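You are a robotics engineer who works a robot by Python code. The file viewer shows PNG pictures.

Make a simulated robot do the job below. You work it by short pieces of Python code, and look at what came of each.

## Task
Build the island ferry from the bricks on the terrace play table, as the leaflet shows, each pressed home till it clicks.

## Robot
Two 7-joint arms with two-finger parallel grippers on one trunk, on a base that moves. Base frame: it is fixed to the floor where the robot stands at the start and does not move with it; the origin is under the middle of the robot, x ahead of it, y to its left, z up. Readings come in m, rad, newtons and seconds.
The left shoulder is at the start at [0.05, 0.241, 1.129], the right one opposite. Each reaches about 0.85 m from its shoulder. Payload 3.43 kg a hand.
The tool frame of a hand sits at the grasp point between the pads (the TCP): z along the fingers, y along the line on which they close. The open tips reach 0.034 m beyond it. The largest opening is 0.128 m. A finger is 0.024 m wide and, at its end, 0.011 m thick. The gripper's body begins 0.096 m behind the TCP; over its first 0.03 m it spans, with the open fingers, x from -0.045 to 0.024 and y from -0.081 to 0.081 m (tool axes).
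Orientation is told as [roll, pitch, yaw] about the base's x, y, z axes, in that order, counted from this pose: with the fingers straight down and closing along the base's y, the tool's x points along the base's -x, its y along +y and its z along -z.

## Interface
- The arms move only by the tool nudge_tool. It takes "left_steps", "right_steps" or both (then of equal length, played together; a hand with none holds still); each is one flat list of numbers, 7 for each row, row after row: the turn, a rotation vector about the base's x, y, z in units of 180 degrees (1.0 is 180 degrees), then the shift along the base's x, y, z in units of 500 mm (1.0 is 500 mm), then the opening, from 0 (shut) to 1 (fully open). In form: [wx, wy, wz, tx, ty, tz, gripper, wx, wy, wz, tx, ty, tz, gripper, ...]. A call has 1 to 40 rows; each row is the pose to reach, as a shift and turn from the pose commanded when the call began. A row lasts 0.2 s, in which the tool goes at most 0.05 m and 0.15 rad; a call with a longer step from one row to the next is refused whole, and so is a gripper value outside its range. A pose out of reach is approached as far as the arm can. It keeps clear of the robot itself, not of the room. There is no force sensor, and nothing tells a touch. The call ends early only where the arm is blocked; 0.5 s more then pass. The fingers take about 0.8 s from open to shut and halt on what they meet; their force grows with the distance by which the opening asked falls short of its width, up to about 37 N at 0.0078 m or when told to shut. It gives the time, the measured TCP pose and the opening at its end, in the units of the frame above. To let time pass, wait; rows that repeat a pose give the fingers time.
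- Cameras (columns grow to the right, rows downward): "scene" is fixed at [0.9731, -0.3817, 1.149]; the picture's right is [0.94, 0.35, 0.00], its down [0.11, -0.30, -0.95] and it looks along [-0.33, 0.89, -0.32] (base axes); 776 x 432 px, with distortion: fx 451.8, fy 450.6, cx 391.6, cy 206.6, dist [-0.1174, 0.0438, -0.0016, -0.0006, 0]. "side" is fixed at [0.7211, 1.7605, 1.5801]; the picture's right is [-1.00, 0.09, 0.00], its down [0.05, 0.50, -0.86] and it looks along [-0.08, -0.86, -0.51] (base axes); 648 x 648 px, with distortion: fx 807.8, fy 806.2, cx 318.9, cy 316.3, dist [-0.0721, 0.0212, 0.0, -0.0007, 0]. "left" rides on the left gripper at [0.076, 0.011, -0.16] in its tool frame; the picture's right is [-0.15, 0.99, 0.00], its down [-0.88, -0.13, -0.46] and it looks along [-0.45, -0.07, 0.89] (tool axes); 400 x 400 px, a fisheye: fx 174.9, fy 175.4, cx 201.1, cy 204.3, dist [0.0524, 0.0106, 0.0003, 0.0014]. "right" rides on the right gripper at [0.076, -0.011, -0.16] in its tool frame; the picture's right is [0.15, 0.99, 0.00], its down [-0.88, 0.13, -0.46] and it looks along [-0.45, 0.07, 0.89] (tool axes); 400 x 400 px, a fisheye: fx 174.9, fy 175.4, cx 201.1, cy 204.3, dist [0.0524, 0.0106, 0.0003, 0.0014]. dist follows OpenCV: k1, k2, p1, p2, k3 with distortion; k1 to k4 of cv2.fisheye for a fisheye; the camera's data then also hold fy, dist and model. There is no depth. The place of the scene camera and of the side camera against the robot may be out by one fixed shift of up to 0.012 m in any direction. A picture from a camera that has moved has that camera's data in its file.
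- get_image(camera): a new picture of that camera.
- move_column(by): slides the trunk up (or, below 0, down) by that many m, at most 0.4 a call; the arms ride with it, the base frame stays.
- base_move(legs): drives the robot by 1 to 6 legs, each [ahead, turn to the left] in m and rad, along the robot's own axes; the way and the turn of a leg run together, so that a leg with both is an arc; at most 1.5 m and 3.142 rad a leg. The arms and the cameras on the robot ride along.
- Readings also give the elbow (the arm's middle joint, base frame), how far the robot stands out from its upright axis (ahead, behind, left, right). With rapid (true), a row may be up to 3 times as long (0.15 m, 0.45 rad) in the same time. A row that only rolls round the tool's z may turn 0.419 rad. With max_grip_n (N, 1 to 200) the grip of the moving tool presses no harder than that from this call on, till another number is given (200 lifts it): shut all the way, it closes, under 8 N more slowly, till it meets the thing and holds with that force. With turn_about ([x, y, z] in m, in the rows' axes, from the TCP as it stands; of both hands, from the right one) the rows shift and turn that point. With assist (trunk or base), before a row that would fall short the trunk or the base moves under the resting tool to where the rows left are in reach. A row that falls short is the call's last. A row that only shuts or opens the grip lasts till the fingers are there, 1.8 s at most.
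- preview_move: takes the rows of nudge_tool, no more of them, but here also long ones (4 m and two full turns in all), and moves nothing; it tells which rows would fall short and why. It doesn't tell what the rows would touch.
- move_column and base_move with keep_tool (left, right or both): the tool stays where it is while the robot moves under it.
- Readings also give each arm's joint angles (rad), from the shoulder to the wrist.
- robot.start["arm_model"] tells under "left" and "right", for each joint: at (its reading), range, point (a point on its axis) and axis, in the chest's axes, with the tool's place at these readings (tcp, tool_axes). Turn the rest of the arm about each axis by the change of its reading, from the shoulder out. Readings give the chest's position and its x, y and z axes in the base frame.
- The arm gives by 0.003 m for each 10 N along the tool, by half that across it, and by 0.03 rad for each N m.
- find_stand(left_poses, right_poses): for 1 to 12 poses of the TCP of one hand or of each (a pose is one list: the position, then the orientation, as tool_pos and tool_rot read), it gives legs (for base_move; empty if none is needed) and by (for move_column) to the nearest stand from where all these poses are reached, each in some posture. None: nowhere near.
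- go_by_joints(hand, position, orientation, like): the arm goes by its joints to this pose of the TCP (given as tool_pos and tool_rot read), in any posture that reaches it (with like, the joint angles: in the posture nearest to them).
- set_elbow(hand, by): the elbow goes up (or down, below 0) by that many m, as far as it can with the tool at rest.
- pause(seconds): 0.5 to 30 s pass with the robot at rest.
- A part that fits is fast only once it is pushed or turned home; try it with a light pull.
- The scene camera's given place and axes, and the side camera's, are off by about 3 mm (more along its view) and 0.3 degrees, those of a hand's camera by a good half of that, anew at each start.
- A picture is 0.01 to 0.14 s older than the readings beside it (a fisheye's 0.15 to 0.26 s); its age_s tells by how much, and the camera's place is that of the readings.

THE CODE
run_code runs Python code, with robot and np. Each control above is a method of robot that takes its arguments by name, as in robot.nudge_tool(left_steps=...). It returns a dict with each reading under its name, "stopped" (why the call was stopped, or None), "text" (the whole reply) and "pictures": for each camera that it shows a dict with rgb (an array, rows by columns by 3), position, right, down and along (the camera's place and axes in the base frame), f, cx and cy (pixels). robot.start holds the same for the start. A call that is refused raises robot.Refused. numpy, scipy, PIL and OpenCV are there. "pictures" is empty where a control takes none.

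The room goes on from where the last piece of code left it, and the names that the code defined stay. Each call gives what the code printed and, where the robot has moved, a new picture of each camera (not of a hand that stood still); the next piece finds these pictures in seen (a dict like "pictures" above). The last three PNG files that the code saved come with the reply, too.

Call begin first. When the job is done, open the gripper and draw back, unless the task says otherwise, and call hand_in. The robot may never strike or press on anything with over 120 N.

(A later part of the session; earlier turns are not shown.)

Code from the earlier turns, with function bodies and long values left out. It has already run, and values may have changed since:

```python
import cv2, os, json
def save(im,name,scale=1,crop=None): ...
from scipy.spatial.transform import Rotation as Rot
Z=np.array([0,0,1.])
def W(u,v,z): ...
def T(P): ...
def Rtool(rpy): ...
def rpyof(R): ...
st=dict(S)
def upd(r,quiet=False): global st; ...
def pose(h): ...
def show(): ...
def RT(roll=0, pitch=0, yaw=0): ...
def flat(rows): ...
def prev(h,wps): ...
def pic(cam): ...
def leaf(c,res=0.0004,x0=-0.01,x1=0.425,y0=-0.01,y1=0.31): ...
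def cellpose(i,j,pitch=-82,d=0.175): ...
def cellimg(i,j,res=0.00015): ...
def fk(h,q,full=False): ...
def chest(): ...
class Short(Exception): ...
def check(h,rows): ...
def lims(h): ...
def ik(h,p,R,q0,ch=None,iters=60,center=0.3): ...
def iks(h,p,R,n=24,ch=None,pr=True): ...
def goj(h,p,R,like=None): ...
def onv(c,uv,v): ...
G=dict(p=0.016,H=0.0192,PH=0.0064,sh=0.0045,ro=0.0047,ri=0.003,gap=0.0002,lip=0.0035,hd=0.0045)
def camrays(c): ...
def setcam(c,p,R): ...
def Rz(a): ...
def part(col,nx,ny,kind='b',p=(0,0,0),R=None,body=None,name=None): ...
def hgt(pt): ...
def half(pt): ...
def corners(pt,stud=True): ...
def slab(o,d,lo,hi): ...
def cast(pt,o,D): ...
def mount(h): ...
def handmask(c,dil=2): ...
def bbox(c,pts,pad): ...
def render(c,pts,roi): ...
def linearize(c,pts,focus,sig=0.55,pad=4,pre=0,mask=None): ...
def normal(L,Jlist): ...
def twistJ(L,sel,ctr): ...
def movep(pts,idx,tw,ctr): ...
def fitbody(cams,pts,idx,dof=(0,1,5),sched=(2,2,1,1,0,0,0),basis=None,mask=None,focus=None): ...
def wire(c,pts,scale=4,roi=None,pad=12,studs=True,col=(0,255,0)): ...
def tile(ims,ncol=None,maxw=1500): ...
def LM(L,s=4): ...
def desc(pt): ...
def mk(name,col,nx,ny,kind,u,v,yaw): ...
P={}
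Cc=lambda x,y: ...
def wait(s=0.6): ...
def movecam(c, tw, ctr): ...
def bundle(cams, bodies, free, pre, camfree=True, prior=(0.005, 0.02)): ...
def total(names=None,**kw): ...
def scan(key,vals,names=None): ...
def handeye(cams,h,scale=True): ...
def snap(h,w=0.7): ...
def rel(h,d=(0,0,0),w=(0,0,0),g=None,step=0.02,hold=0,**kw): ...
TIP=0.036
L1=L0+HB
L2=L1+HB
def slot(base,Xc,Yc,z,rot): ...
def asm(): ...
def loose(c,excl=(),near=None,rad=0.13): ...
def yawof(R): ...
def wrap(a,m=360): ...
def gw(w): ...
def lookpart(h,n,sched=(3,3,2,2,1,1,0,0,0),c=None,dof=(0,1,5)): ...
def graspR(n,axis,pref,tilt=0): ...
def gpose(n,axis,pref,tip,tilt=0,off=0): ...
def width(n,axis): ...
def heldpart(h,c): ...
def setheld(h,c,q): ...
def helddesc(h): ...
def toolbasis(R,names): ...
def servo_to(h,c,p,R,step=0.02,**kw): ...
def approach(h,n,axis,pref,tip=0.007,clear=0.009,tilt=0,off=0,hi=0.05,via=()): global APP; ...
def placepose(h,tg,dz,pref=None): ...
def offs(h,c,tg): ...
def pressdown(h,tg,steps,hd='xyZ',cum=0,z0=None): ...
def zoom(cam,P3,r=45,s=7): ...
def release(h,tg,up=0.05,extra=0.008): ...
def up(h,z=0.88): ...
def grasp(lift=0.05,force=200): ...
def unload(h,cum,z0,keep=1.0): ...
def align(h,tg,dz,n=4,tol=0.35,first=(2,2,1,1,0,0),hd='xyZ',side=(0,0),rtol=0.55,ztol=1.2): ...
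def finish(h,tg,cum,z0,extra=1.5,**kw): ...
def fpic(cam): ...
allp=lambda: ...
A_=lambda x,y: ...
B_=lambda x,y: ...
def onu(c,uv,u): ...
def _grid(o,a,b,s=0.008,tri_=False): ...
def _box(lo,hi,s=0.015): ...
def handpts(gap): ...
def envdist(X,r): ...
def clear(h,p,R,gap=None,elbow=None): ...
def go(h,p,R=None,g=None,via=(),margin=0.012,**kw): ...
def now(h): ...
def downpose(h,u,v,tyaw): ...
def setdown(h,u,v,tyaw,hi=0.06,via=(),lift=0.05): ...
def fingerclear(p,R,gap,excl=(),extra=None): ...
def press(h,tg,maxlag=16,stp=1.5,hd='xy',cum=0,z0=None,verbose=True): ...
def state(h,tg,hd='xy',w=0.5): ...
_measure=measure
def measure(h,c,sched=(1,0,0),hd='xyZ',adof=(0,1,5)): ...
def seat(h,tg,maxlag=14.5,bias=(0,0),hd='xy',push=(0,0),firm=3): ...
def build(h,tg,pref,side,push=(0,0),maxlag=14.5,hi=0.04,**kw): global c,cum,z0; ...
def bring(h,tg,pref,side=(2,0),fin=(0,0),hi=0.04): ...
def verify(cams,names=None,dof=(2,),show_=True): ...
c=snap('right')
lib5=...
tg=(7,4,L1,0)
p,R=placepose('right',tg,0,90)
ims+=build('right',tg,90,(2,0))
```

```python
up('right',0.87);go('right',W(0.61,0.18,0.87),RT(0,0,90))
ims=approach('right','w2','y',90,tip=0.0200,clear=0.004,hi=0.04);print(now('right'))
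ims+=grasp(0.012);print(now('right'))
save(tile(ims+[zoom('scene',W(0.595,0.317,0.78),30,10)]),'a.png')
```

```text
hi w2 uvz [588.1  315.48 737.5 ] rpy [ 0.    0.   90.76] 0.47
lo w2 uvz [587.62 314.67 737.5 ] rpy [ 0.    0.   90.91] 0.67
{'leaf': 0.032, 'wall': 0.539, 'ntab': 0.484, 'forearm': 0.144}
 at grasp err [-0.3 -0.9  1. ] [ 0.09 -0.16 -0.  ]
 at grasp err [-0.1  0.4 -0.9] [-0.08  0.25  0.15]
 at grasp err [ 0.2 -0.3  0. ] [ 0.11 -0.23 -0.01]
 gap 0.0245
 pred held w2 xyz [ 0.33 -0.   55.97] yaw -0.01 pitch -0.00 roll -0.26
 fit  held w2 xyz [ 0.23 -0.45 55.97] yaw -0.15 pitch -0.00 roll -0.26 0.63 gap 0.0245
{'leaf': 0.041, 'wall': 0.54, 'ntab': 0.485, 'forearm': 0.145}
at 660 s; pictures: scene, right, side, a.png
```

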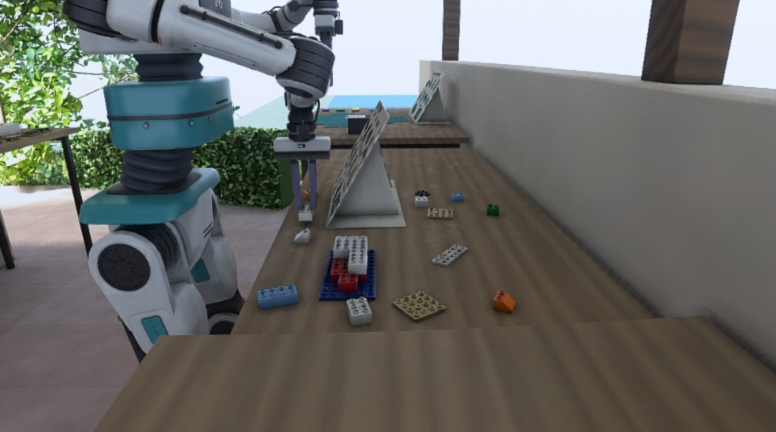

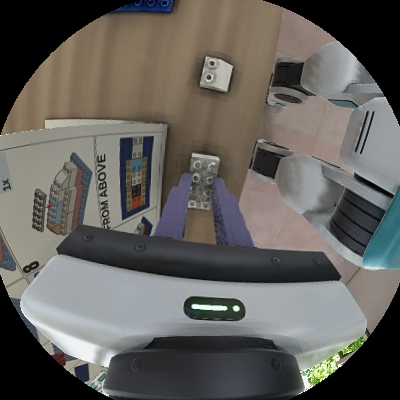

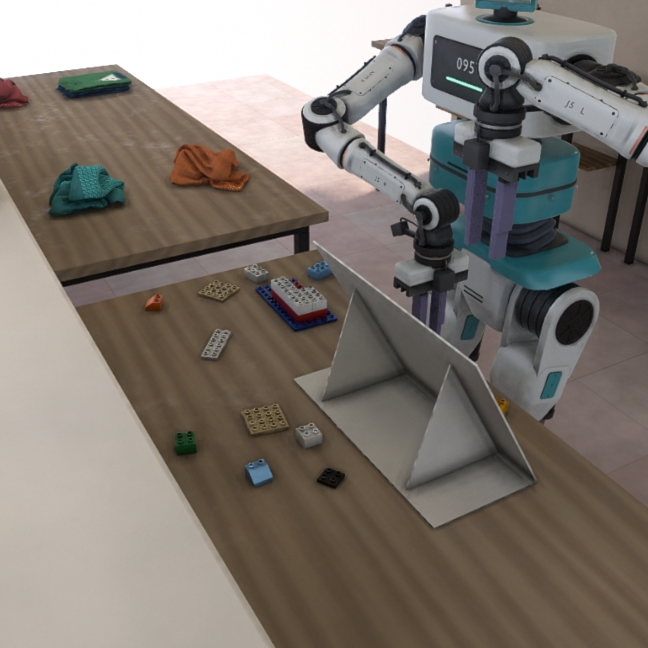

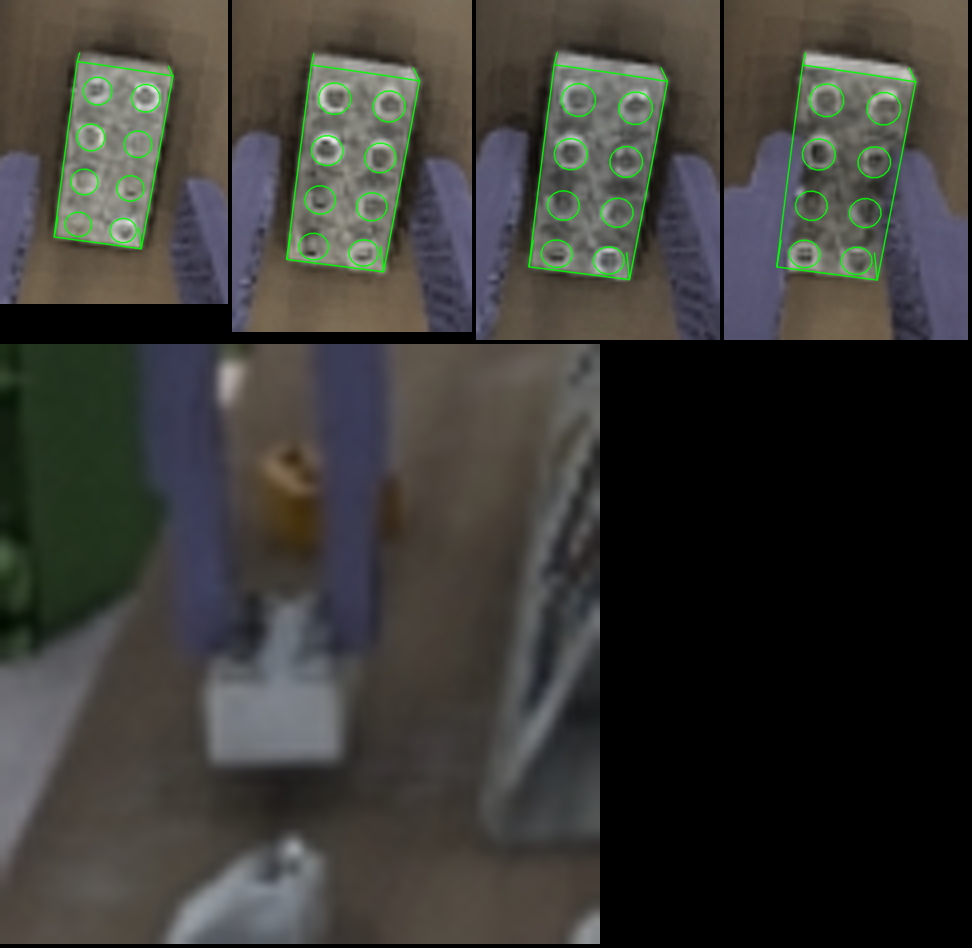

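```python
rel('right',Z*0.05,step=0.015);go('right',W(0.61,0.17,0.875),RT(0,0,90),step=0.025)
tg=(7,2,L1,0)
c,i3=bring('right',tg,90,side=(2,-2),fin=(-0.2,0.2))
z0=pose('right')[0][2];cum=0
for k in range(3):
    rel('right',-Z*0.0015,step=0.002);cum+=1.5;c=snap('right',0.5);e,w,zv=meas2('right',c,tg,'xyZ');print('cmd',cum,'lag %.1f zv %.2f'%(cum-(z0-pose('right')[0][2])*1000,zv),e.round(2),w.round(2),helddesc('right'))
save(tile(i3+[zoom('scene',W(0.69,0.0,0.79),35,10)]),'a.png')
```

```text
off XYZ [ 0.03 -2.31 38.63] rot [ 0.09 -0.02 -0.28] | uvz [702.83  16.85 737.5 ] rpy [  0.     0.   -91.98] | w2 xyz [ 0.26 -0.28 55.97] yaw 0.17 pitch -0.00 roll -0.26 0.48
 off XYZ [ 1.47 -2.51 30.2 ] rot [ 0.05  0.01 -0.23] | uvz [702.7   16.31 737.5 ] rpy [  0.     0.   -92.05] | w2 xyz [ 0.27 -0.28 55.97] yaw 0.14 pitch -0.00 roll -0.26 0.49
 off XYZ [ 1.52 -2.42 30.2 ] rot [ 0.05  0.01 -0.32] | uvz [702.67  16.34 737.5 ] rpy [  0.     0.   -92.01] | w2 xyz [ 0.28 -0.31 55.97] yaw 0.10 pitch -0.00 roll -0.26 0.51
 off XYZ [ 3.27 -2.22  7.38] rot [ 0.08 -0.02 -0.42] | uvz [703.33  16.88 737.5 ] rpy [  0.     0.   -91.98] | w2 xyz [ 0.32 -0.27 55.97] yaw 0.07 pitch -0.00 roll -0.26 0.6
 off XYZ [ 3.28 -2.17  7.48] rot [ 0.08 -0.02 -0.45] | uvz [703.35  16.9  737.5 ] rpy [  0.     0.   -91.94] | w2 xyz [ 0.35 -0.28 55.97] yaw 0.08 pitch -0.00 roll -0.26 0.53
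 off XYZ [-1.   -0.37  6.68] rot [ 0.1  -0.02 -0.1 ] | uvz [703.4   17.65 737.5 ] rpy [  0.     0.   -92.15] | w2 xyz [ 0.21 -0.21 55.97] yaw 0.19 pitch -0.00 roll -0.26 0.53
 off XYZ [ 0.4  -0.51  8.38] rot [ 0.07 -0.02  0.01] | uvz [701.81  17.36 737.5 ] rpy [  0.     0.   -92.06] | w2 xyz [ 0.18 -0.16 55.97] yaw 0.37 pitch -0.01 roll -0.26 0.58
 off XYZ [ 0.18 -0.57  5.7 ] rot [ 0.08 -0.06  0.07] | uvz [703.06  17.68 737.5 ] rpy [  0.     0.   -92.07] | w2 xyz [ 0.25 -0.12 55.97] yaw 0.44 pitch -0.01 roll -0.26 0.59
 off XYZ [ 0.26 -0.03  6.36] rot [ 0.08 -0.05  0.36] | uvz [703.23  16.53 737.5 ] rpy [  0.     0.   -92.17] | w2 xyz [ 0.17 -0.08 55.97] yaw 0.60 pitch -0.01 roll -0.26 0.57
cmd 1.5 lag 1.1 zv 3.88 [ 0.44 -0.12  6.73] [ 0.03 -0.03  0.24] held w2 xyz [ 0.24 -0.09 55.97] yaw 0.55 pitch -0.01 roll -0.26
cmd 3.0 lag 0.1 zv 2.07 [ 0.13 -0.06  4.56] [0.05 0.02 0.34] held w2 xyz [ 0.26 -0.07 55.97] yaw 0.54 pitch -0.01 roll -0.26
cmd 4.5 lag 1.2 zv 1.59 [ 0.09 -0.12  4.1 ] [0.14 0.03 0.49] held w2 xyz [ 0.25  0.   55.97] yaw 0.75 pitch -0.01 roll -0.26
at 677 s; pictures: scene, right, side, a.png
```

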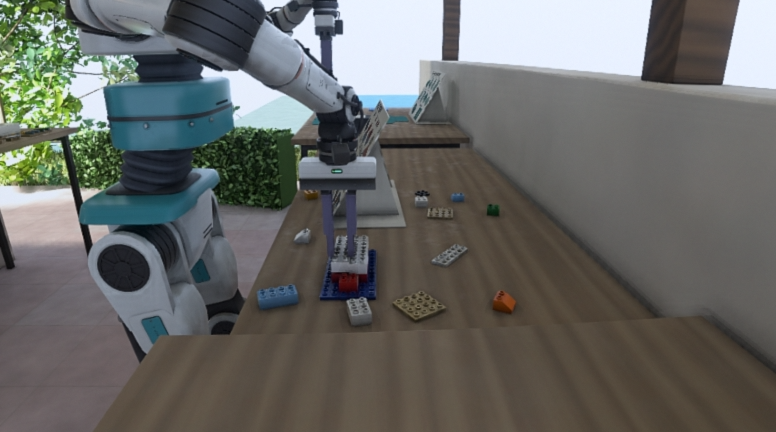

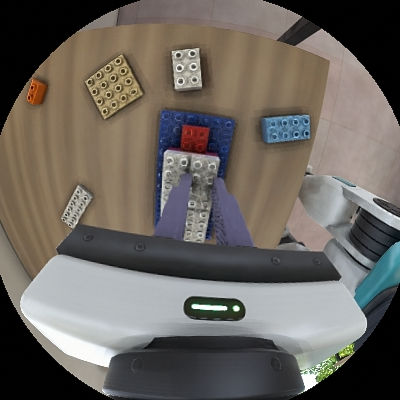

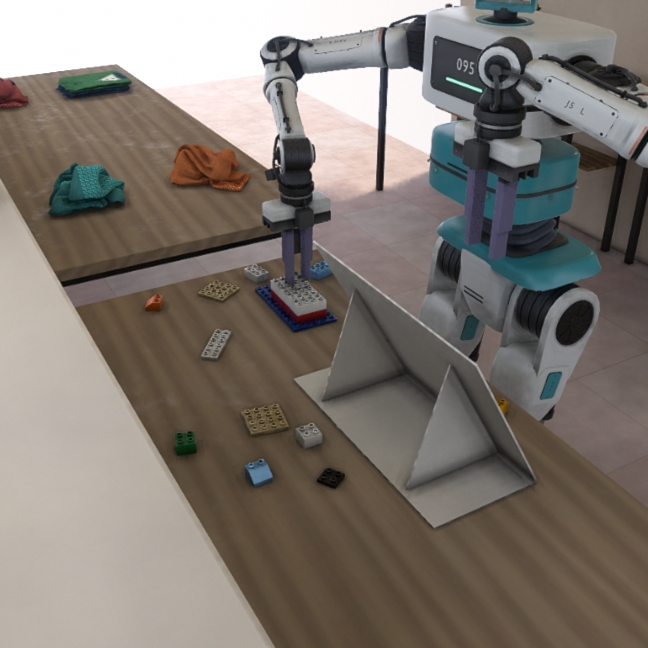

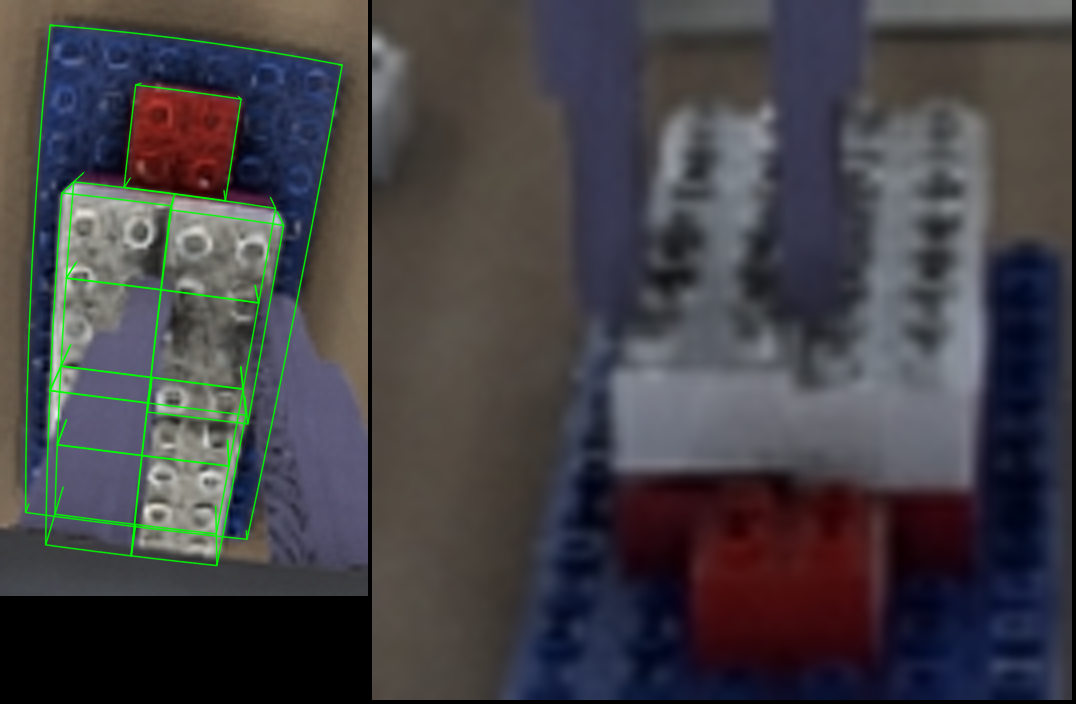

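```python
lib6=r'''
def partz(c,n,dof=(2,)):
    A=asm();i=[a['name'] for a in A].index(n);pts=A+loose(c,[],A[0]['p'],0.14)
    p0,R_=A[i]['p'].copy(),A[i]['R'].copy();A[i]['p']=A[i]['p']+Z*0.0015;A[i]['grp']='own'
    rest=[k for k in range(len(A)) if k!=i]
    fitbody([c],pts,[i],dof=dof,sched=(1,0))
    q0,Q0=A[0]['p'].copy(),A[0]['R'].copy()
    o=fitbody([c],pts,[i],dof=dof,sched=(0,0));return P['base']['R'].T@(A[i]['p']-p0)*1000,np.degrees(Rot.from_matrix(R_.T@A[i]['R']).as_rotvec())
def poke(h,Xc,Yc,ztop,tyaw,maxlag=14,start=0.009,firm=3,stp=1.5,stopat=1.0):
    """press with shut fingertips on the studs whose seated top is ztop above the table"""
    R=RT(0,0,yawof(P['base']['R'])+90+tyaw)
    tgt=lambda dz: slot(P['base'],Xc,Yc,ztop+dz,0)[0]+Z*TIP
    for k in range(3):
        c=snap(h);measure(h,c,(1,0,0));d=tgt(start)-c['tp']
        if np.abs(d).max()<0.001: break
        servo_to(h,c,tgt(start),R,step=0.008)
    z0=pose(h)[0][2];cum=0;home=0;last=None
    while True:
        r=rel(h,-Z*stp/1000,step=0.002);cum+=stp;c=snap(h,0.5)
        _measure(h,c,(1,0,0),'',(0,1,2,5));zv=(c['tp']-tgt(0))[2]*1000;measure(h,c,(1,0,0));e=P['base']['R'].T@(c['tp']-tgt(0))*1000
        lag=cum-(z0-pose(h)[0][2])*1000;print(' cmd %.1f lag %.1f zv %.2f'%(cum,lag,zv),'tip',e.round(2),'tilt',np.degrees(Rot.from_matrix(c['tR']@R.T).as_rotvec()).round(2),st[h+'_finger_gap'])
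        if e[2]<stopat and last is not None and abs(last-zv)<0.4: home+=1
        last=zv
        if home>=firm or r['stopped'] or lag>maxlag or e[2]<-2.5: break
    return c,cum,z0
'''
exec(lib6)
rel('right',Z*0.0007);c,A,o=release('right',tg,up=0.018,extra=0.004);print(partz(c,'w2'),partz(c,'w2',(0,1,2,5)))
rel('right',g=0.0)
c,cum,z0=poke('right',7,2,L2+0.0044,90)
unload('right',cum,z0,0);rel('right',Z*0.04,step=0.01)
c=snap('right');measure('right',c);print(partz(c,'w2'))
save(tile([zoom('scene',W(0.69,0.0,0.79),35,10)]),'a.png')
```

```text
released w2 base uvz [704.64  17.87 737.5 ] rpy [  0.     0.   -92.34] 0.62
(array([0.    , 0.    , 6.7523]), array([0., 0., 0.])) (array([1.5585, 0.257 , 9.6769]), array([0.    , 0.    , 0.2202]))
 cmd 1.5 lag 1.0 zv 4.15 tip [-0.74 -0.16  6.91] tilt [-0.1   0.18 -0.15] 0.0
 cmd 3.0 lag -0.0 zv 3.38 tip [-0.95  0.89  4.88] tilt [-0.06  0.18 -0.16] 0.0
 cmd 4.5 lag 0.9 zv 1.83 tip [-0.45  0.73  4.86] tilt [-0.1   0.2  -0.13] 0.0
 cmd 6.0 lag 2.7 zv 1.14 tip [-0.82  0.84  3.8 ] tilt [-0.06  0.12 -0.11] 0.0
 cmd 7.5 lag 3.9 zv 0.94 tip [-0.72  0.86  3.55] tilt [ 0.07  0.17 -0.07] 0.0
 cmd 9.0 lag 5.3 zv 0.89 tip [-0.61  0.76  4.01] tilt [ 0.03  0.13 -0.13] 0.0
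 cmd 10.5 lag 6.2 zv 0.61 tip [-1.07  0.95  2.77] tilt [-0.11  0.08 -0.14] 0.0
 cmd 12.0 lag 7.6 zv 0.63 tip [-0.92  0.81  3.49] tilt [-0.12  0.04 -0.14] 0.0
 cmd 13.5 lag 8.9 zv 0.44 tip [-1.02  0.96  2.96] tilt [-0.22  0.11 -0.17] 0.0
 cmd 15.0 lag 9.7 zv 0.11 tip [-1.03  0.78  2.35] tilt [-0.07 -0.04 -0.14] 0.0
 cmd 16.5 lag 8.2 zv -1.89 tip [-0.81  0.68  0.33] tilt [ 0.1  -0.08 -0.06] 0.0
 cmd 18.0 lag 9.7 zv -1.90 tip [-0.91  0.69  0.29] tilt [ 0.05 -0.1  -0.05] 0.0
 cmd 19.5 lag 11.2 zv -1.98 tip [-0.9   0.67  0.24] tilt [ 0.04 -0.11 -0.05] 0.0
 cmd 21.0 lag 12.7 zv -1.95 tip [-0.83  0.72  0.25] tilt [ 0.1  -0.02 -0.05] 0.0
(array([0.    , 0.    , 3.4483]), array([0., 0., 0.]))
at 699 s; pictures: scene, right, side, a.png
```

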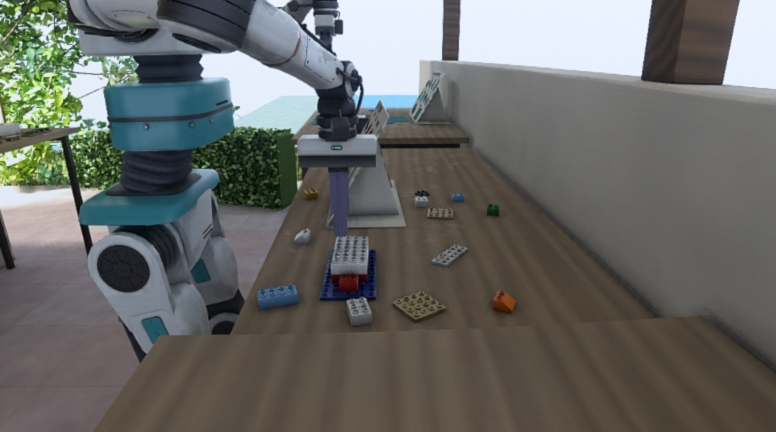

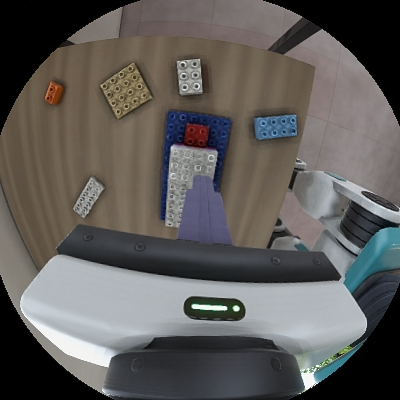

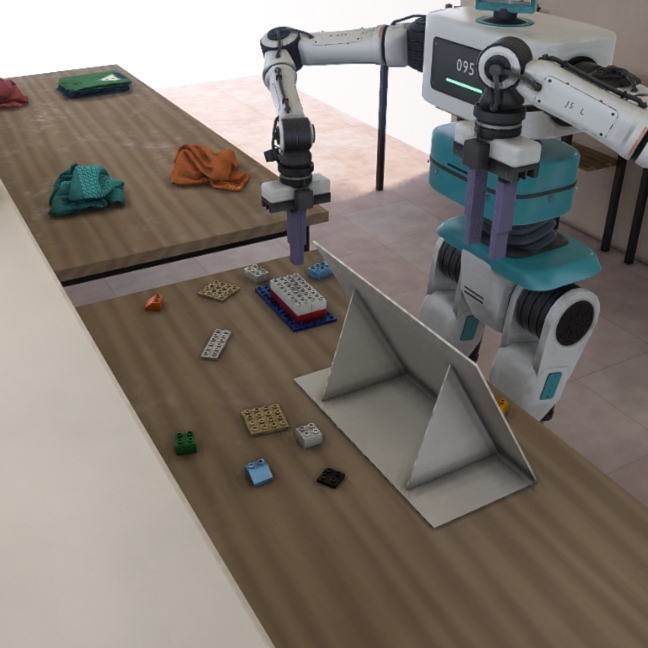

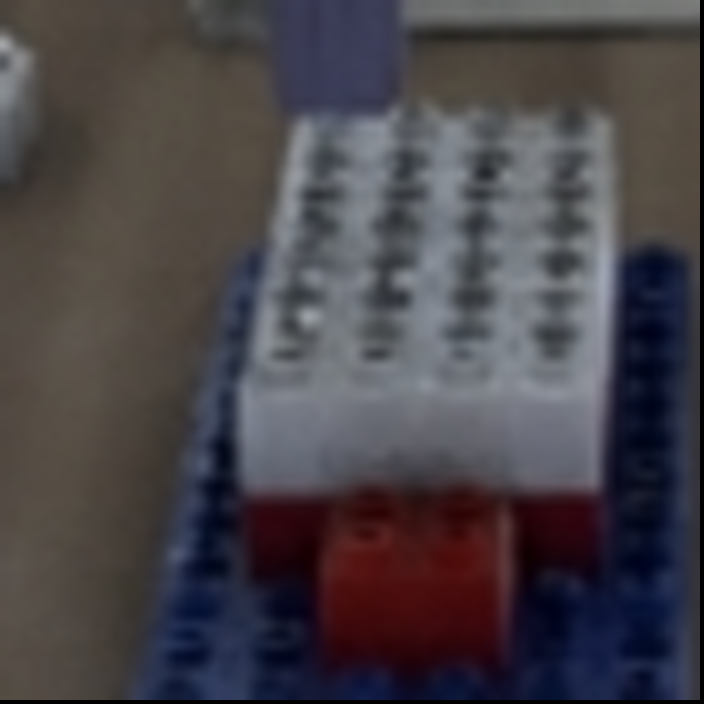

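```python
def gam(c,g):
    c2=dict(c);c2['rgb']=(c['rgb'].astype(np.float32)/160)**g*160/g;return c2
c=snap('right')
for g in (1,1.6,2.2):
    for gap in (0,0.0002):
        G['gap']=gap;A=asm();o=fitbody([gam(c,g)],A,list(range(len(A))),dof=(0,1,2,5),sched=(1,0,0,0,0));print(g,gap,desc(A[0]),round(o['cost'],3))
G['gap']=0
save(tile(LM(linearize(c,asm(),list(range(len(asm())))),6)),'b.png')
up('right',0.87)
print(fingerclear(*gpose('w23','y',90,0.007),0.05,['w23']))
ims=approach('right','w23','y',90,tip=0.0075);print(now('right'))
ims+=grasp(0.08);tg=(10.5,3,L1,0)
p,R=placepose('right',tg,0,90);print(fingerclear(p,R,0.04,['w23']),clear('right',p,R,0.04))
ims+=build('right',tg,90,(2,0),maxlag=12)
save(tile(ims),'a.png')
```

```text
1 0 base uvz [703.94  17.13 739.  ] rpy [  0.     0.   -92.61] 0.428
1 0.0002 base uvz [703.96  17.07 739.36] rpy [  0.     0.   -92.63] 0.428
1.6 0 base uvz [703.9   17.15 738.66] rpy [  0.     0.   -92.59] 0.259
1.6 0.0002 base uvz [703.92  17.04 738.97] rpy [  0.     0.   -92.61] 0.259
2.2 0 base uvz [703.86  17.15 738.33] rpy [  0.     0.   -92.59] 0.19
2.2 0.0002 base uvz [703.87  17.03 738.73] rpy [  0.    0.  -92.6] 0.19
{'t1': 22.4, 'base': 32.5, 'r22': 57.9}
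hi w23 uvz [ 719.04 -130.91  737.5 ] rpy [  0.     0.   -80.05] 0.38
lo w23 uvz [ 719.52 -130.62  737.5 ] rpy [  0.     0.   -80.01] 0.55
{'leaf': 0.328, 'wall': 0.406, 'ntab': 0.1, 'forearm': 0.221}
 at grasp err [-0.3 -0.3 -0.4] [ 0.16 -0.31 -0.29]
 gap 0.0304
 pred held w23 xyz [ 0.27  0.   43.92] yaw 179.71 pitch 0.05 roll -0.35
 fit  held w23 xyz [-0.77 -0.36 43.92] yaw 179.85 pitch 0.05 roll -0.35 0.7 gap 0.0304
{'r22': 5.0, 'w3': 12.7, 'w2': 12.8} {'leaf': 0.267, 'wall': 0.426, 'ntab': 0.18}
 off XYZ [ 1.07 -2.55 39.93] rot [ 0.16  0.07 -0.85] | uvz [704.11  16.68 737.5 ] rpy [  0.    0.  -92.3] | w23 xyz [-0.52 -0.44 43.92] yaw 179.83 pitch 0.05 roll -0.35 0.4
 off XYZ [ 3.03  1.16 30.19] rot [ 0.12 -0.29  0.15] | uvz [703.69  17.35 737.5 ] rpy [  0.     0.   -92.32] | w23 xyz [-0.48 -0.48 43.92] yaw 179.88 pitch 0.05 roll -0.35 0.38
 off XYZ [ 1.91  0.29 30.05] rot [ 0.17 -0.34  0.1 ] | uvz [703.44  16.83 737.5 ] rpy [  0.     0.   -92.38] | w23 xyz [-0.49 -0.5  43.92] yaw 179.78 pitch 0.05 roll -0.35 0.39
 off XYZ [ 1.82  0.29 30.05] rot [ 0.17 -0.34  0.09] | uvz [703.29  16.74 737.5 ] rpy [  0.     0.   -92.31] | w23 xyz [-0.5  -0.48 43.92] yaw 179.79 pitch 0.05 roll -0.35 0.38
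 off XYZ [ 1.12 -0.07  7.83] rot [ 0.14 -0.31  0.39] | uvz [703.47  17.84 737.5 ] rpy [  0.     0.   -92.47] | w23 xyz [-0.55 -0.4  43.92] yaw 179.94 pitch 0.05 roll -0.35 0.49
 off XYZ [1.3  0.09 7.88] rot [ 0.14 -0.31  0.45] | uvz [703.56  17.96 737.5 ] rpy [  0.     0.   -92.59] | w23 xyz [-0.5  -0.39 43.92] yaw 179.94 pitch 0.05 roll -0.35 0.48
 off XYZ [1.22 0.03 7.88] rot [ 0.14 -0.31  0.37] | uvz [703.51  17.9  737.5 ] rpy [  0.     0.   -92.51] | w23 xyz [-0.53 -0.39 43.92] yaw 179.94 pitch 0.05 roll -0.35 0.4
 off XYZ [0.12 0.13 6.88] rot [ 0.14 -0.31  0.5 ] | uvz [704.52  16.79 737.5 ] rpy [  0.     0.   -92.64] | w23 xyz [-0.59 -0.41 43.92] yaw 179.87 pitch 0.05 roll -0.35 0.44
 cmd 1.5 lag 0.8 zv 4.62 off [0.62 0.16 6.42] rot [ 0.15 -0.32  0.45] [-0.55 -0.42 43.92] 0.0304
 cmd 3.0 lag -0.3 zv 2.41 off [0.39 0.38 4.13] rot [ 0.18 -0.3   0.41] [-0.5  -0.4  43.92] 0.0304
 cmd 4.5 lag 0.9 zv 1.97 off [0.34 0.35 3.84] rot [ 0.18 -0.29  0.37] [-0.51 -0.39 43.92] 0.0304
 cmd 6.0 lag 2.6 zv 1.37 off [-0.12  0.3   2.91] rot [ 0.25 -0.31  0.38] [-0.48 -0.43 43.92] 0.0304
 cmd 7.5 lag 3.2 zv 0.91 off [0.03 0.24 2.78] rot [ 0.32 -0.35  0.34] [-0.5  -0.43 43.92] 0.0304
 cmd 9.0 lag 2.9 zv -0.14 off [-0.33  0.44  1.32] rot [ 0.12 -0.32  0.39] [-0.48 -0.45 43.92] 0.0304
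 cmd 10.5 lag 4.5 zv -0.88 off [0.42 0.23 0.76] rot [ 0.27 -0.23  0.11] [-0.5  -0.4  43.92] 0.0304
 cmd 12.0 lag 5.9 zv -0.44 off [0.39 0.23 0.69] rot [ 0.27 -0.2   0.16] [-0.47 -0.39 43.92] 0.0304
 cmd 13.5 lag 7.4 zv -0.81 off [0.41 0.3  0.69] rot [ 0.28 -0.12  0.19] [-0.49 -0.42 43.92] 0.0304
 cmd 15.0 lag 8.8 zv 0.15 off [0.25 0.39 0.34] rot [ 0.17 -0.13  0.29] [-0.48 -0.45 43.92] 0.0304
 cmd 16.5 lag 10.2 zv -0.56 off [0.2  0.26 0.23] rot [ 0.2  -0.15  0.28] [-0.54 -0.38 43.92] 0.0304
 cmd 18.0 lag 11.6 zv -0.51 off [0.21 0.23 0.19] rot [ 0.21 -0.21  0.2 ] [-0.56 -0.38 43.92] 0.0304
 cmd 19.5 lag 13.1 zv -0.60 off [0.67 0.23 0.88] rot [ 0.25 -0.29  0.19] [-0.58 -0.35 43.92] 0.0304
HOME z 0.88 lag 13.1
released w23 base uvz [702.46  16.78 737.5 ] rpy [  0.     0.   -91.76] 0.48
at 735 s; pictures: scene, right, side, b.png, a.png
```

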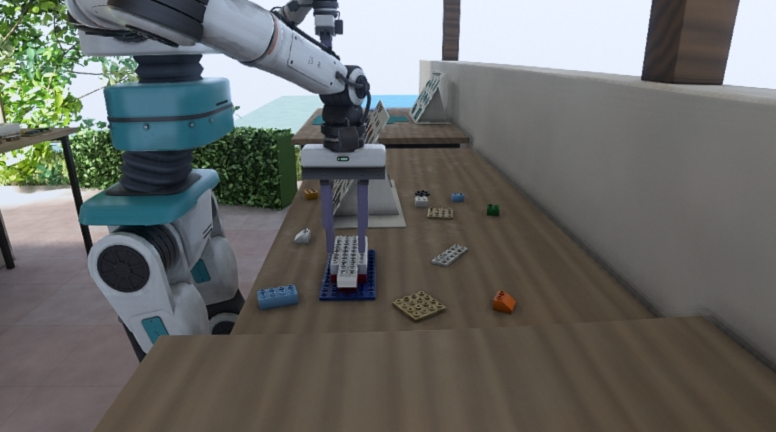

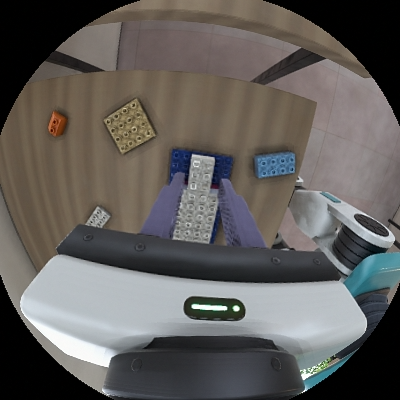

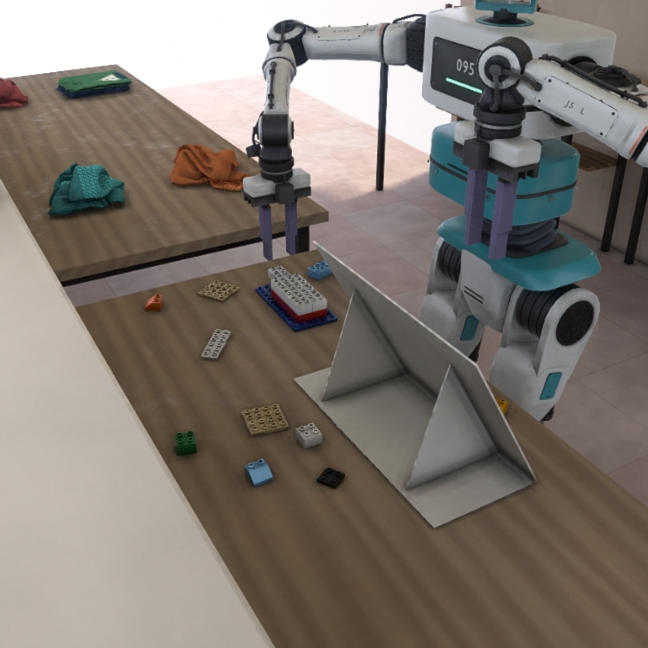

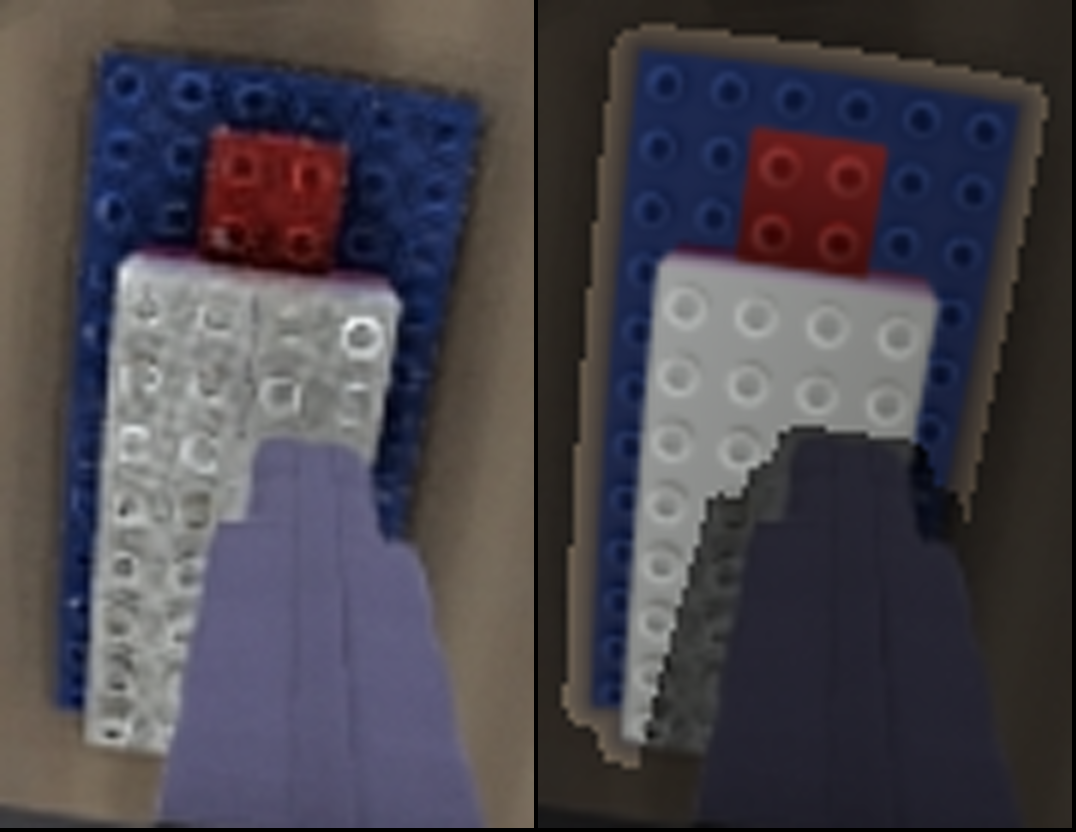

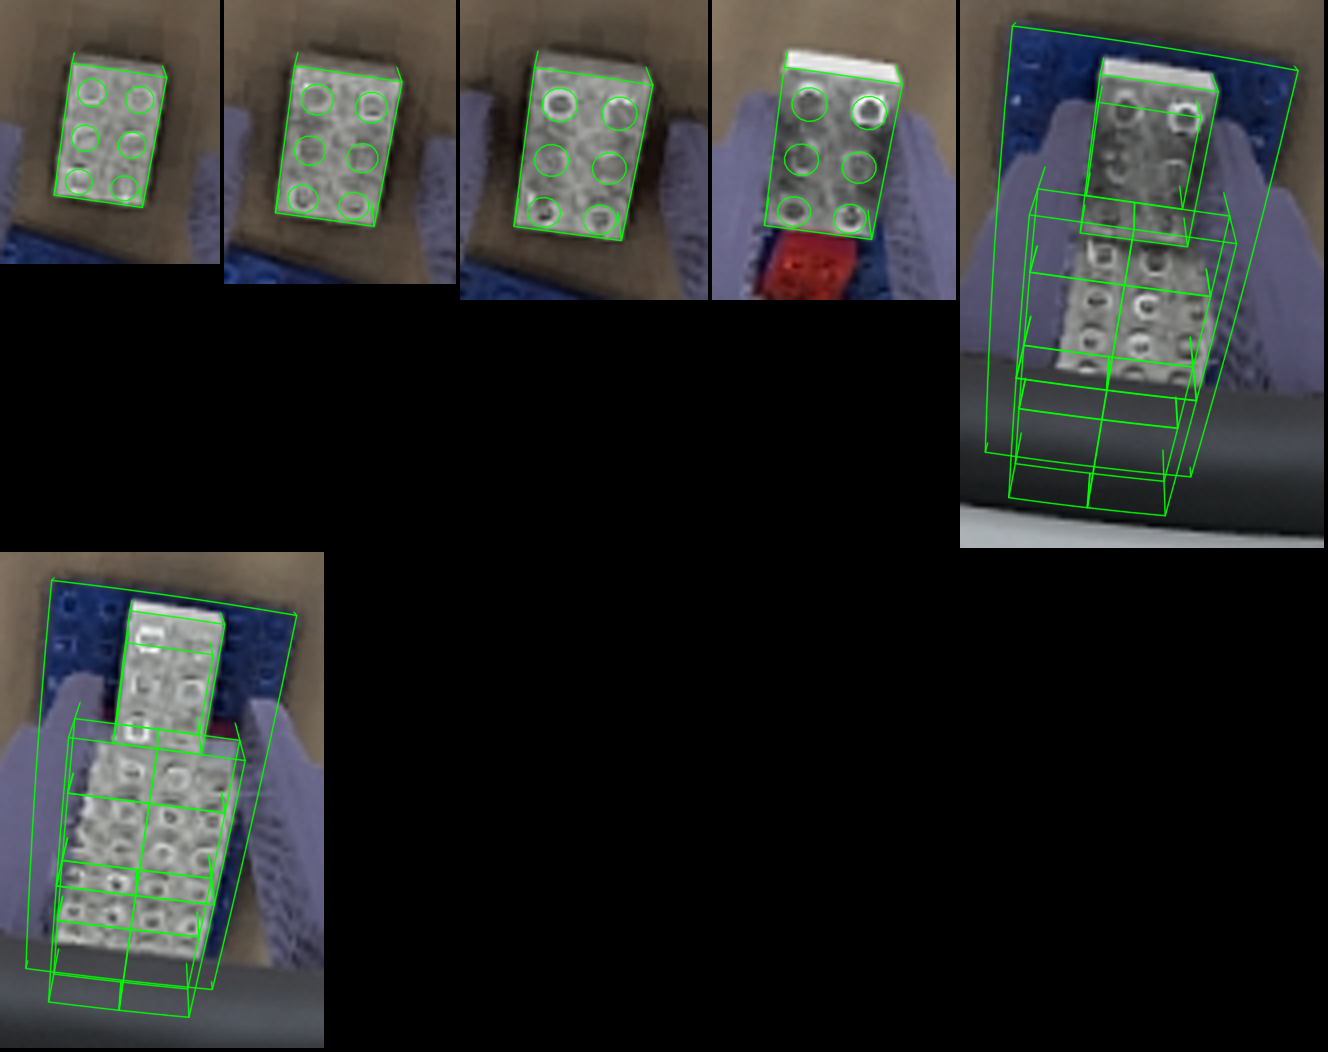

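```python
up('right',0.89);go('right',W(0.80,0.02,0.89),RT(0,-20,20));go('right',W(0.75,0.02,0.89),RT(0,-45,0))
c=snap('right');ims=verify([c,fpic('scene'),fpic('side')]);save(tile([ims[1],ims[3],ims[5]]),'a.png',0.8)
go('right',W(0.78,-0.05,0.95),RT(0,-10,20));go('right',W(0.70,-0.25,1.0),RT(0,0,30))
r=upd(robot.base_move(legs=[[0.082,0]]));show()
```

```text
right {'r2': '0.4(0.6)', 'r1': '-0.8(0.4)', 'r3': '-0.3(0.4)', 'r4': '-0.2(0.6)', 'r22': '-2.5(0.9)', 'w1': '-0.1(0.1)', 'w4': '0.1(0.1)', 'w3': '-0.1(0.1)', 'w2': '-0.1(0.1)', 'w23': '0.0(0.1)'}
1 {'r2': '0.0(1000.0)', 'r1': '-3.4(4.3)', 'r3': '0.0(1000.0)', 'r4': '-2.1(1.4)', 'r22': '1.1(0.9)', 'w1': '-0.2(0.3)', 'w4': '0.1(0.2)', 'w3': '-0.2(0.2)', 'w2': '-0.0(0.2)', 'w23': '-0.4(0.2)'}
2 {'r2': '-4.0(0.6)', 'r1': '1.1(0.8)', 'r3': '0.5(0.8)', 'r4': '-0.5(1.1)', 'w1': '0.1(0.1)', 'w4': '0.3(0.1)', 'w3': '-0.0(0.2)', 'w2': '0.2(0.2)', 'w23': '0.2(0.3)'}
left uvz [0.7244 0.4985 1.0908] rpy deg (yaw rel table) [ 0.11  0.   -0.06] gap 0.0445 q [1.461, 1.248, -1.07, 2.22, 1.789, -1.906, 1.002] elbow [0.5559 0.7262 1.2229]
right uvz [ 0.7828 -0.2497  1.0009] rpy deg (yaw rel table) [-0.    0.4  29.73] gap 0.0402 q [1.588, 1.428, -1.56, 1.84, 1.58, -1.604, -0.112] elbow [ 0.5004 -0.3493  1.2276]
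base [0.3862 0.197 ] -0.29 chest [0.3884 0.1973 1.2274] out [0.45, 0.28, 0.597, 0.603] [-0.398, 0.003] t 746.2
at 746 s; pictures: scene, right, left, side, a.png
```

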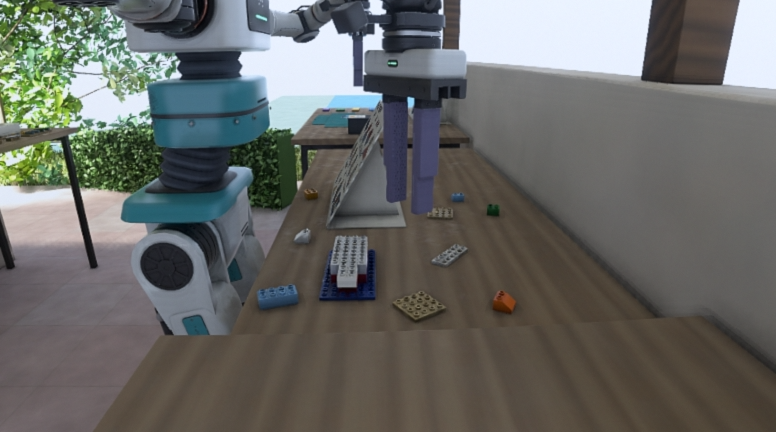

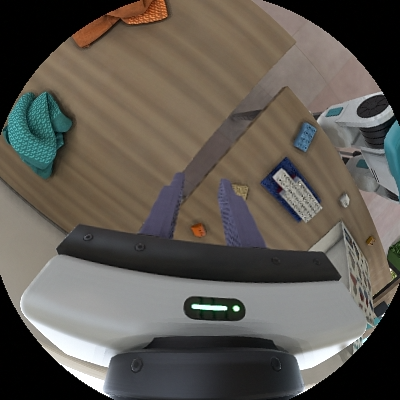

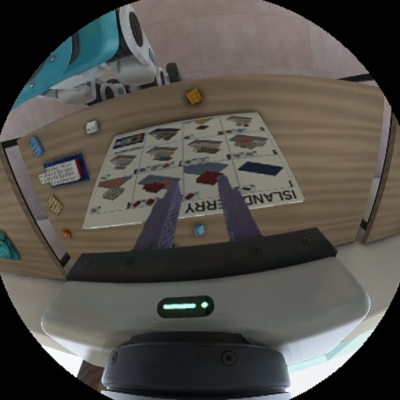

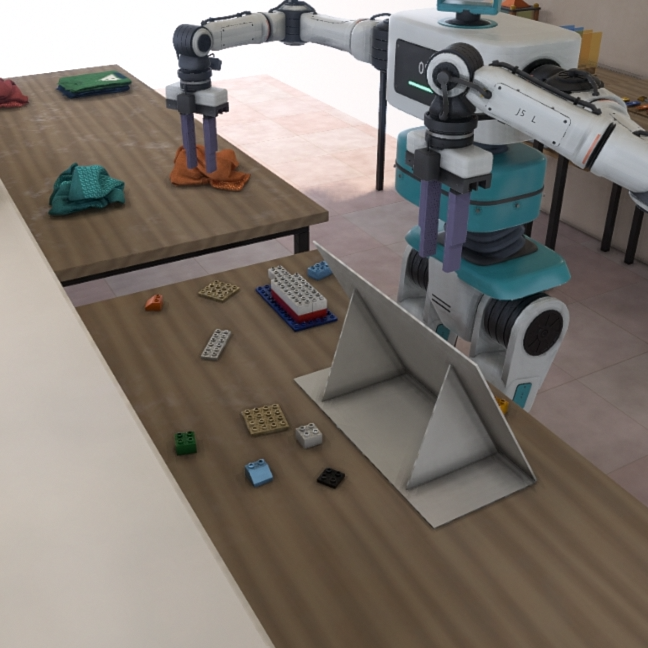

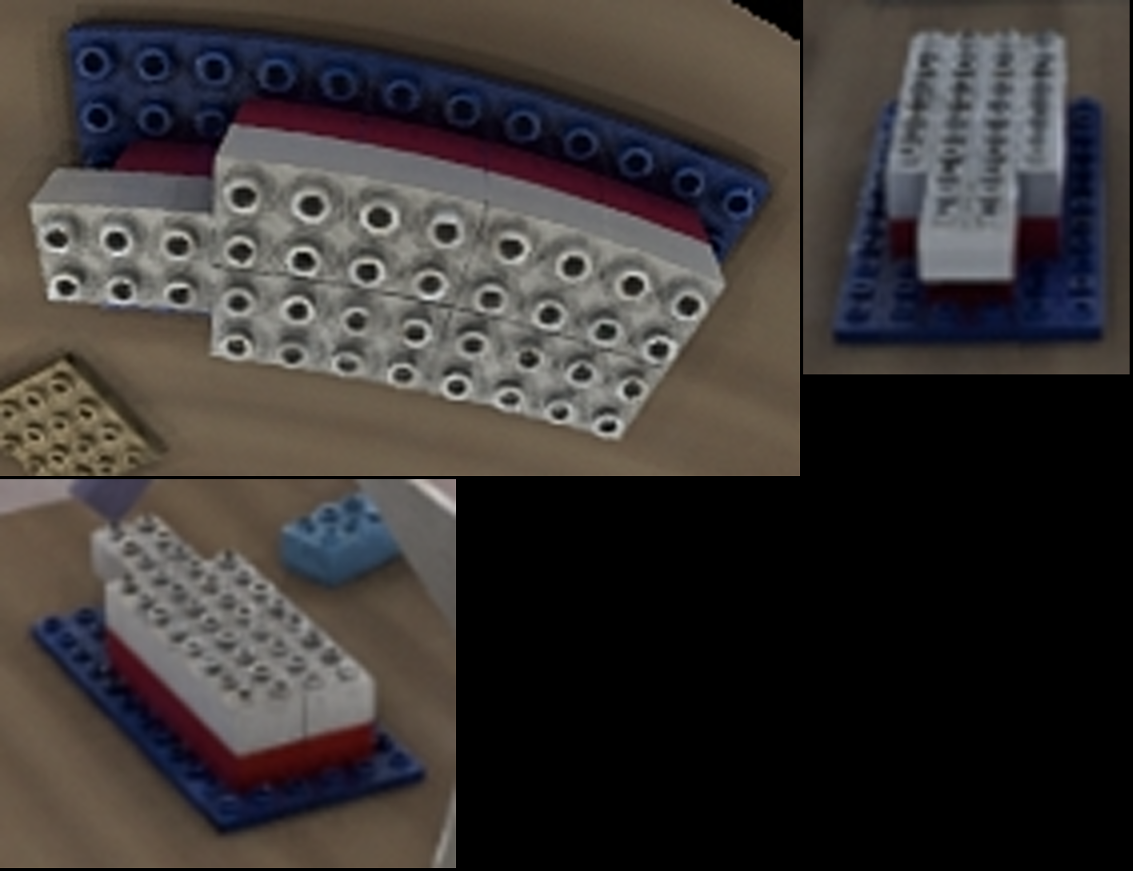

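```python
def shoulder(h):
    cp,cR=chest();return cp+cR@np.array([0.05,0.2412 if h=='left' else -0.2412,0])
def elbows(h,p,R,angs=(0,20,40,60,80,100)):
    s=shoulder(h);w=p-R[:,2]*0.236;d=np.linalg.norm(w-s);a=(w-s)/d;l1,l2=0.3106,0.3008
    if d>l1+l2: return 'too far %.3f'%d
    x=(l1*l1-l2*l2+d*d)/2/d;r=np.sqrt(l1*l1-x*x);e1=Z-a*a[2];e1/=np.linalg.norm(e1);e2=np.cross(e1,a)*(1 if h=='left' else -1)
    out=[]
    for t in np.radians(angs):
        el=s+a*x+r*(np.cos(t)*e1+np.sin(t)*e2);out.append((round(el[2],2),clear(h,p,R,0.05,el)['forearm']))
    return 'd %.3f '%d+' '.join('%.2f:%.3f'%o for o in out)
for n,ax,pref,tip in (('t2','x',0,0.001),('t2','y',-90,0.001),('w22','x',-90,0.007),('w22','y',180,0.007),('bs','y',-90,0.005),('k22','x',-60,0.001),('k22','y',30,0.001),('k22','y',-150,0.001)):
    p,R=gpose(n,ax,pref,tip);g=width(n,ax)+0.018
    print(n,ax,round(graspR(n,ax,pref)),min((clear('left',p+Z*z,R,g)['leaf']) for z in np.arange(0,0.3,0.02)),fingerclear(p,R,g,[n]),elbows('left',p,R))
```

```text
t2 x 79 0.055 {'w22': 40.9, 'g22': 62.8, 'bs': 98.4} d 0.548 1.24:0.064 1.23:0.064 1.21:0.059 1.18:0.048 1.14:0.029 1.10:0.004
t2 y -11 0.031 {'w22': 24.1, 'bs': 57.4, 'k22': 103.2} d 0.548 1.24:0.064 1.23:0.064 1.21:0.059 1.18:0.048 1.14:0.029 1.10:0.004
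w22 x -94 0.017 {'t2': 28.8, 'bs': 55.5, 'k22': 68.3} d 0.500 1.28:0.047 1.27:0.047 1.24:0.042 1.20:0.033 1.15:0.017 1.09:-0.006
w22 y 176 0.046 {'t2': 5.8, 'k22': 41.4, 'bs': 79.4} d 0.500 1.28:0.047 1.27:0.047 1.24:0.042 1.20:0.033 1.15:0.017 1.09:-0.006
bs y -90 0.129 {'w22': 54.3, 'k22': 54.6, 't2': 77.9} d 0.602 1.17:0.065 1.17:0.063 1.16:0.057 1.14:0.048 1.13:0.037 1.11:0.025
k22 x -59 0.033 {'w22': 51.8, 'bs': 65.5, 't2': 113.3} d 0.524 1.26:0.054 1.25:0.051 1.23:0.044 1.19:0.031 1.14:0.012 1.09:-0.009
k22 y 31 0.012 {'w22': 45.1, 'bs': 48.2, 't2': 101.8} d 0.524 1.26:0.054 1.25:0.051 1.23:0.044 1.19:0.031 1.14:0.012 1.09:-0.009
k22 y -149 0.038 {'w22': 45.1, 'bs': 48.2, 't2': 101.8} d 0.524 1.26:0.054 1.25:0.051 1.23:0.044 1.19:0.031 1.14:0.012 1.09:-0.009
at 746 s; pictures: none, as the robot has not moved
```

```python
def descend(h,p,R,stp=0.04,minc=0.03,g=None):
    while True:
        pp,_=pose(h);d=p-pp;n=np.linalg.norm(d)
        if n<0.004: break
        t=p if n<=stp*1.2 else pp+d/n*stp
        el=np.array(st[h+'_elbow']);cl=clear(h,t,R,0.05,el+0.6*(t-pp))['forearm']
        if cl<minc+0.01:
            upd(robot.set_elbow(hand=h,by=0.05));el=np.array(st[h+'_elbow']);cl=clear(h,t,R,0.05,el+0.6*(t-pp))['forearm'];print('  raised elbow',T(el),cl)
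            if cl<minc-0.01: raise Short('forearm too near')
        go(h,t,R,g=g);print('  ',T(pose(h)[0]),T(st[h+'_elbow']),now(h))
        if t is p: break
p,R=gpose('t2','x',-90,0.001);print(graspR('t2','x',-90))
go('left',np.r_[p[:2],1.09],R,g=gw(0.082));show()
descend('left',p+Z*0.05,R)
c,o=lookpart('left','t2');print(desc(P['t2']));save(wire(c,loose(c),3,(0,0,400,260)),'a.png')
```

```text
-101.30126294303847
left uvz [0.932  0.3351 1.0903] rpy deg (yaw rel table) [  -0.11    0.29 -101.53] gap 0.0825 q [1.684, 0.426, -1.426, 1.281, 1.618, -1.787, -0.899] elbow [0.7286 0.5481 1.2593]
right uvz [ 0.7829 -0.2496  1.0014] rpy deg (yaw rel table) [-0.11  0.29 29.79] gap 0.0402 q [1.534, 1.428, -1.496, 1.84, 1.574, -1.616, -0.112] elbow [ 0.5005 -0.3494  1.2244]
base [0.3866 0.197 ] -0.29 chest [0.3888 0.1961 1.2255] out [0.611, 0.28, 0.418, 0.604] [-0.398, 0.003] t 749.9
   [0.9328 0.3382 1.0485] [0.7278 0.5538 1.2405] {'leaf': 0.088, 'wall': 0.195, 'ntab': 0.605, 'forearm': 0.188}
   [0.9312 0.3382 1.0093] [0.7275 0.556  1.2203] {'leaf': 0.078, 'wall': 0.194, 'ntab': 0.592, 'forearm': 0.167}
   [0.9309 0.3374 0.9694] [0.7268 0.5583 1.206 ] {'leaf': 0.078, 'wall': 0.194, 'ntab': 0.581, 'forearm': 0.148}
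   [0.9326 0.3371 0.9276] [0.724  0.5542 1.1826] {'leaf': 0.056, 'wall': 0.192, 'ntab': 0.572, 'forearm': 0.119}
   [0.9318 0.3365 0.8892] [0.7196 0.5492 1.1641] {'leaf': 0.052, 'wall': 0.193, 'ntab': 0.558, 'forearm': 0.093}
   [0.9316 0.3371 0.8506] [0.7182 0.5427 1.1485] {'leaf': 0.052, 'wall': 0.193, 'ntab': 0.548, 'forearm': 0.067}
   [0.9314 0.3355 0.8247] [0.7206 0.5351 1.134 ] {'leaf': 0.055, 'wall': 0.193, 'ntab': 0.538, 'forearm': 0.048}
t2 uvz [928.94 336.57 737.5 ] rpy [  0.     0.   -11.27]
at 756 s; pictures: scene, left, side, a.png
```

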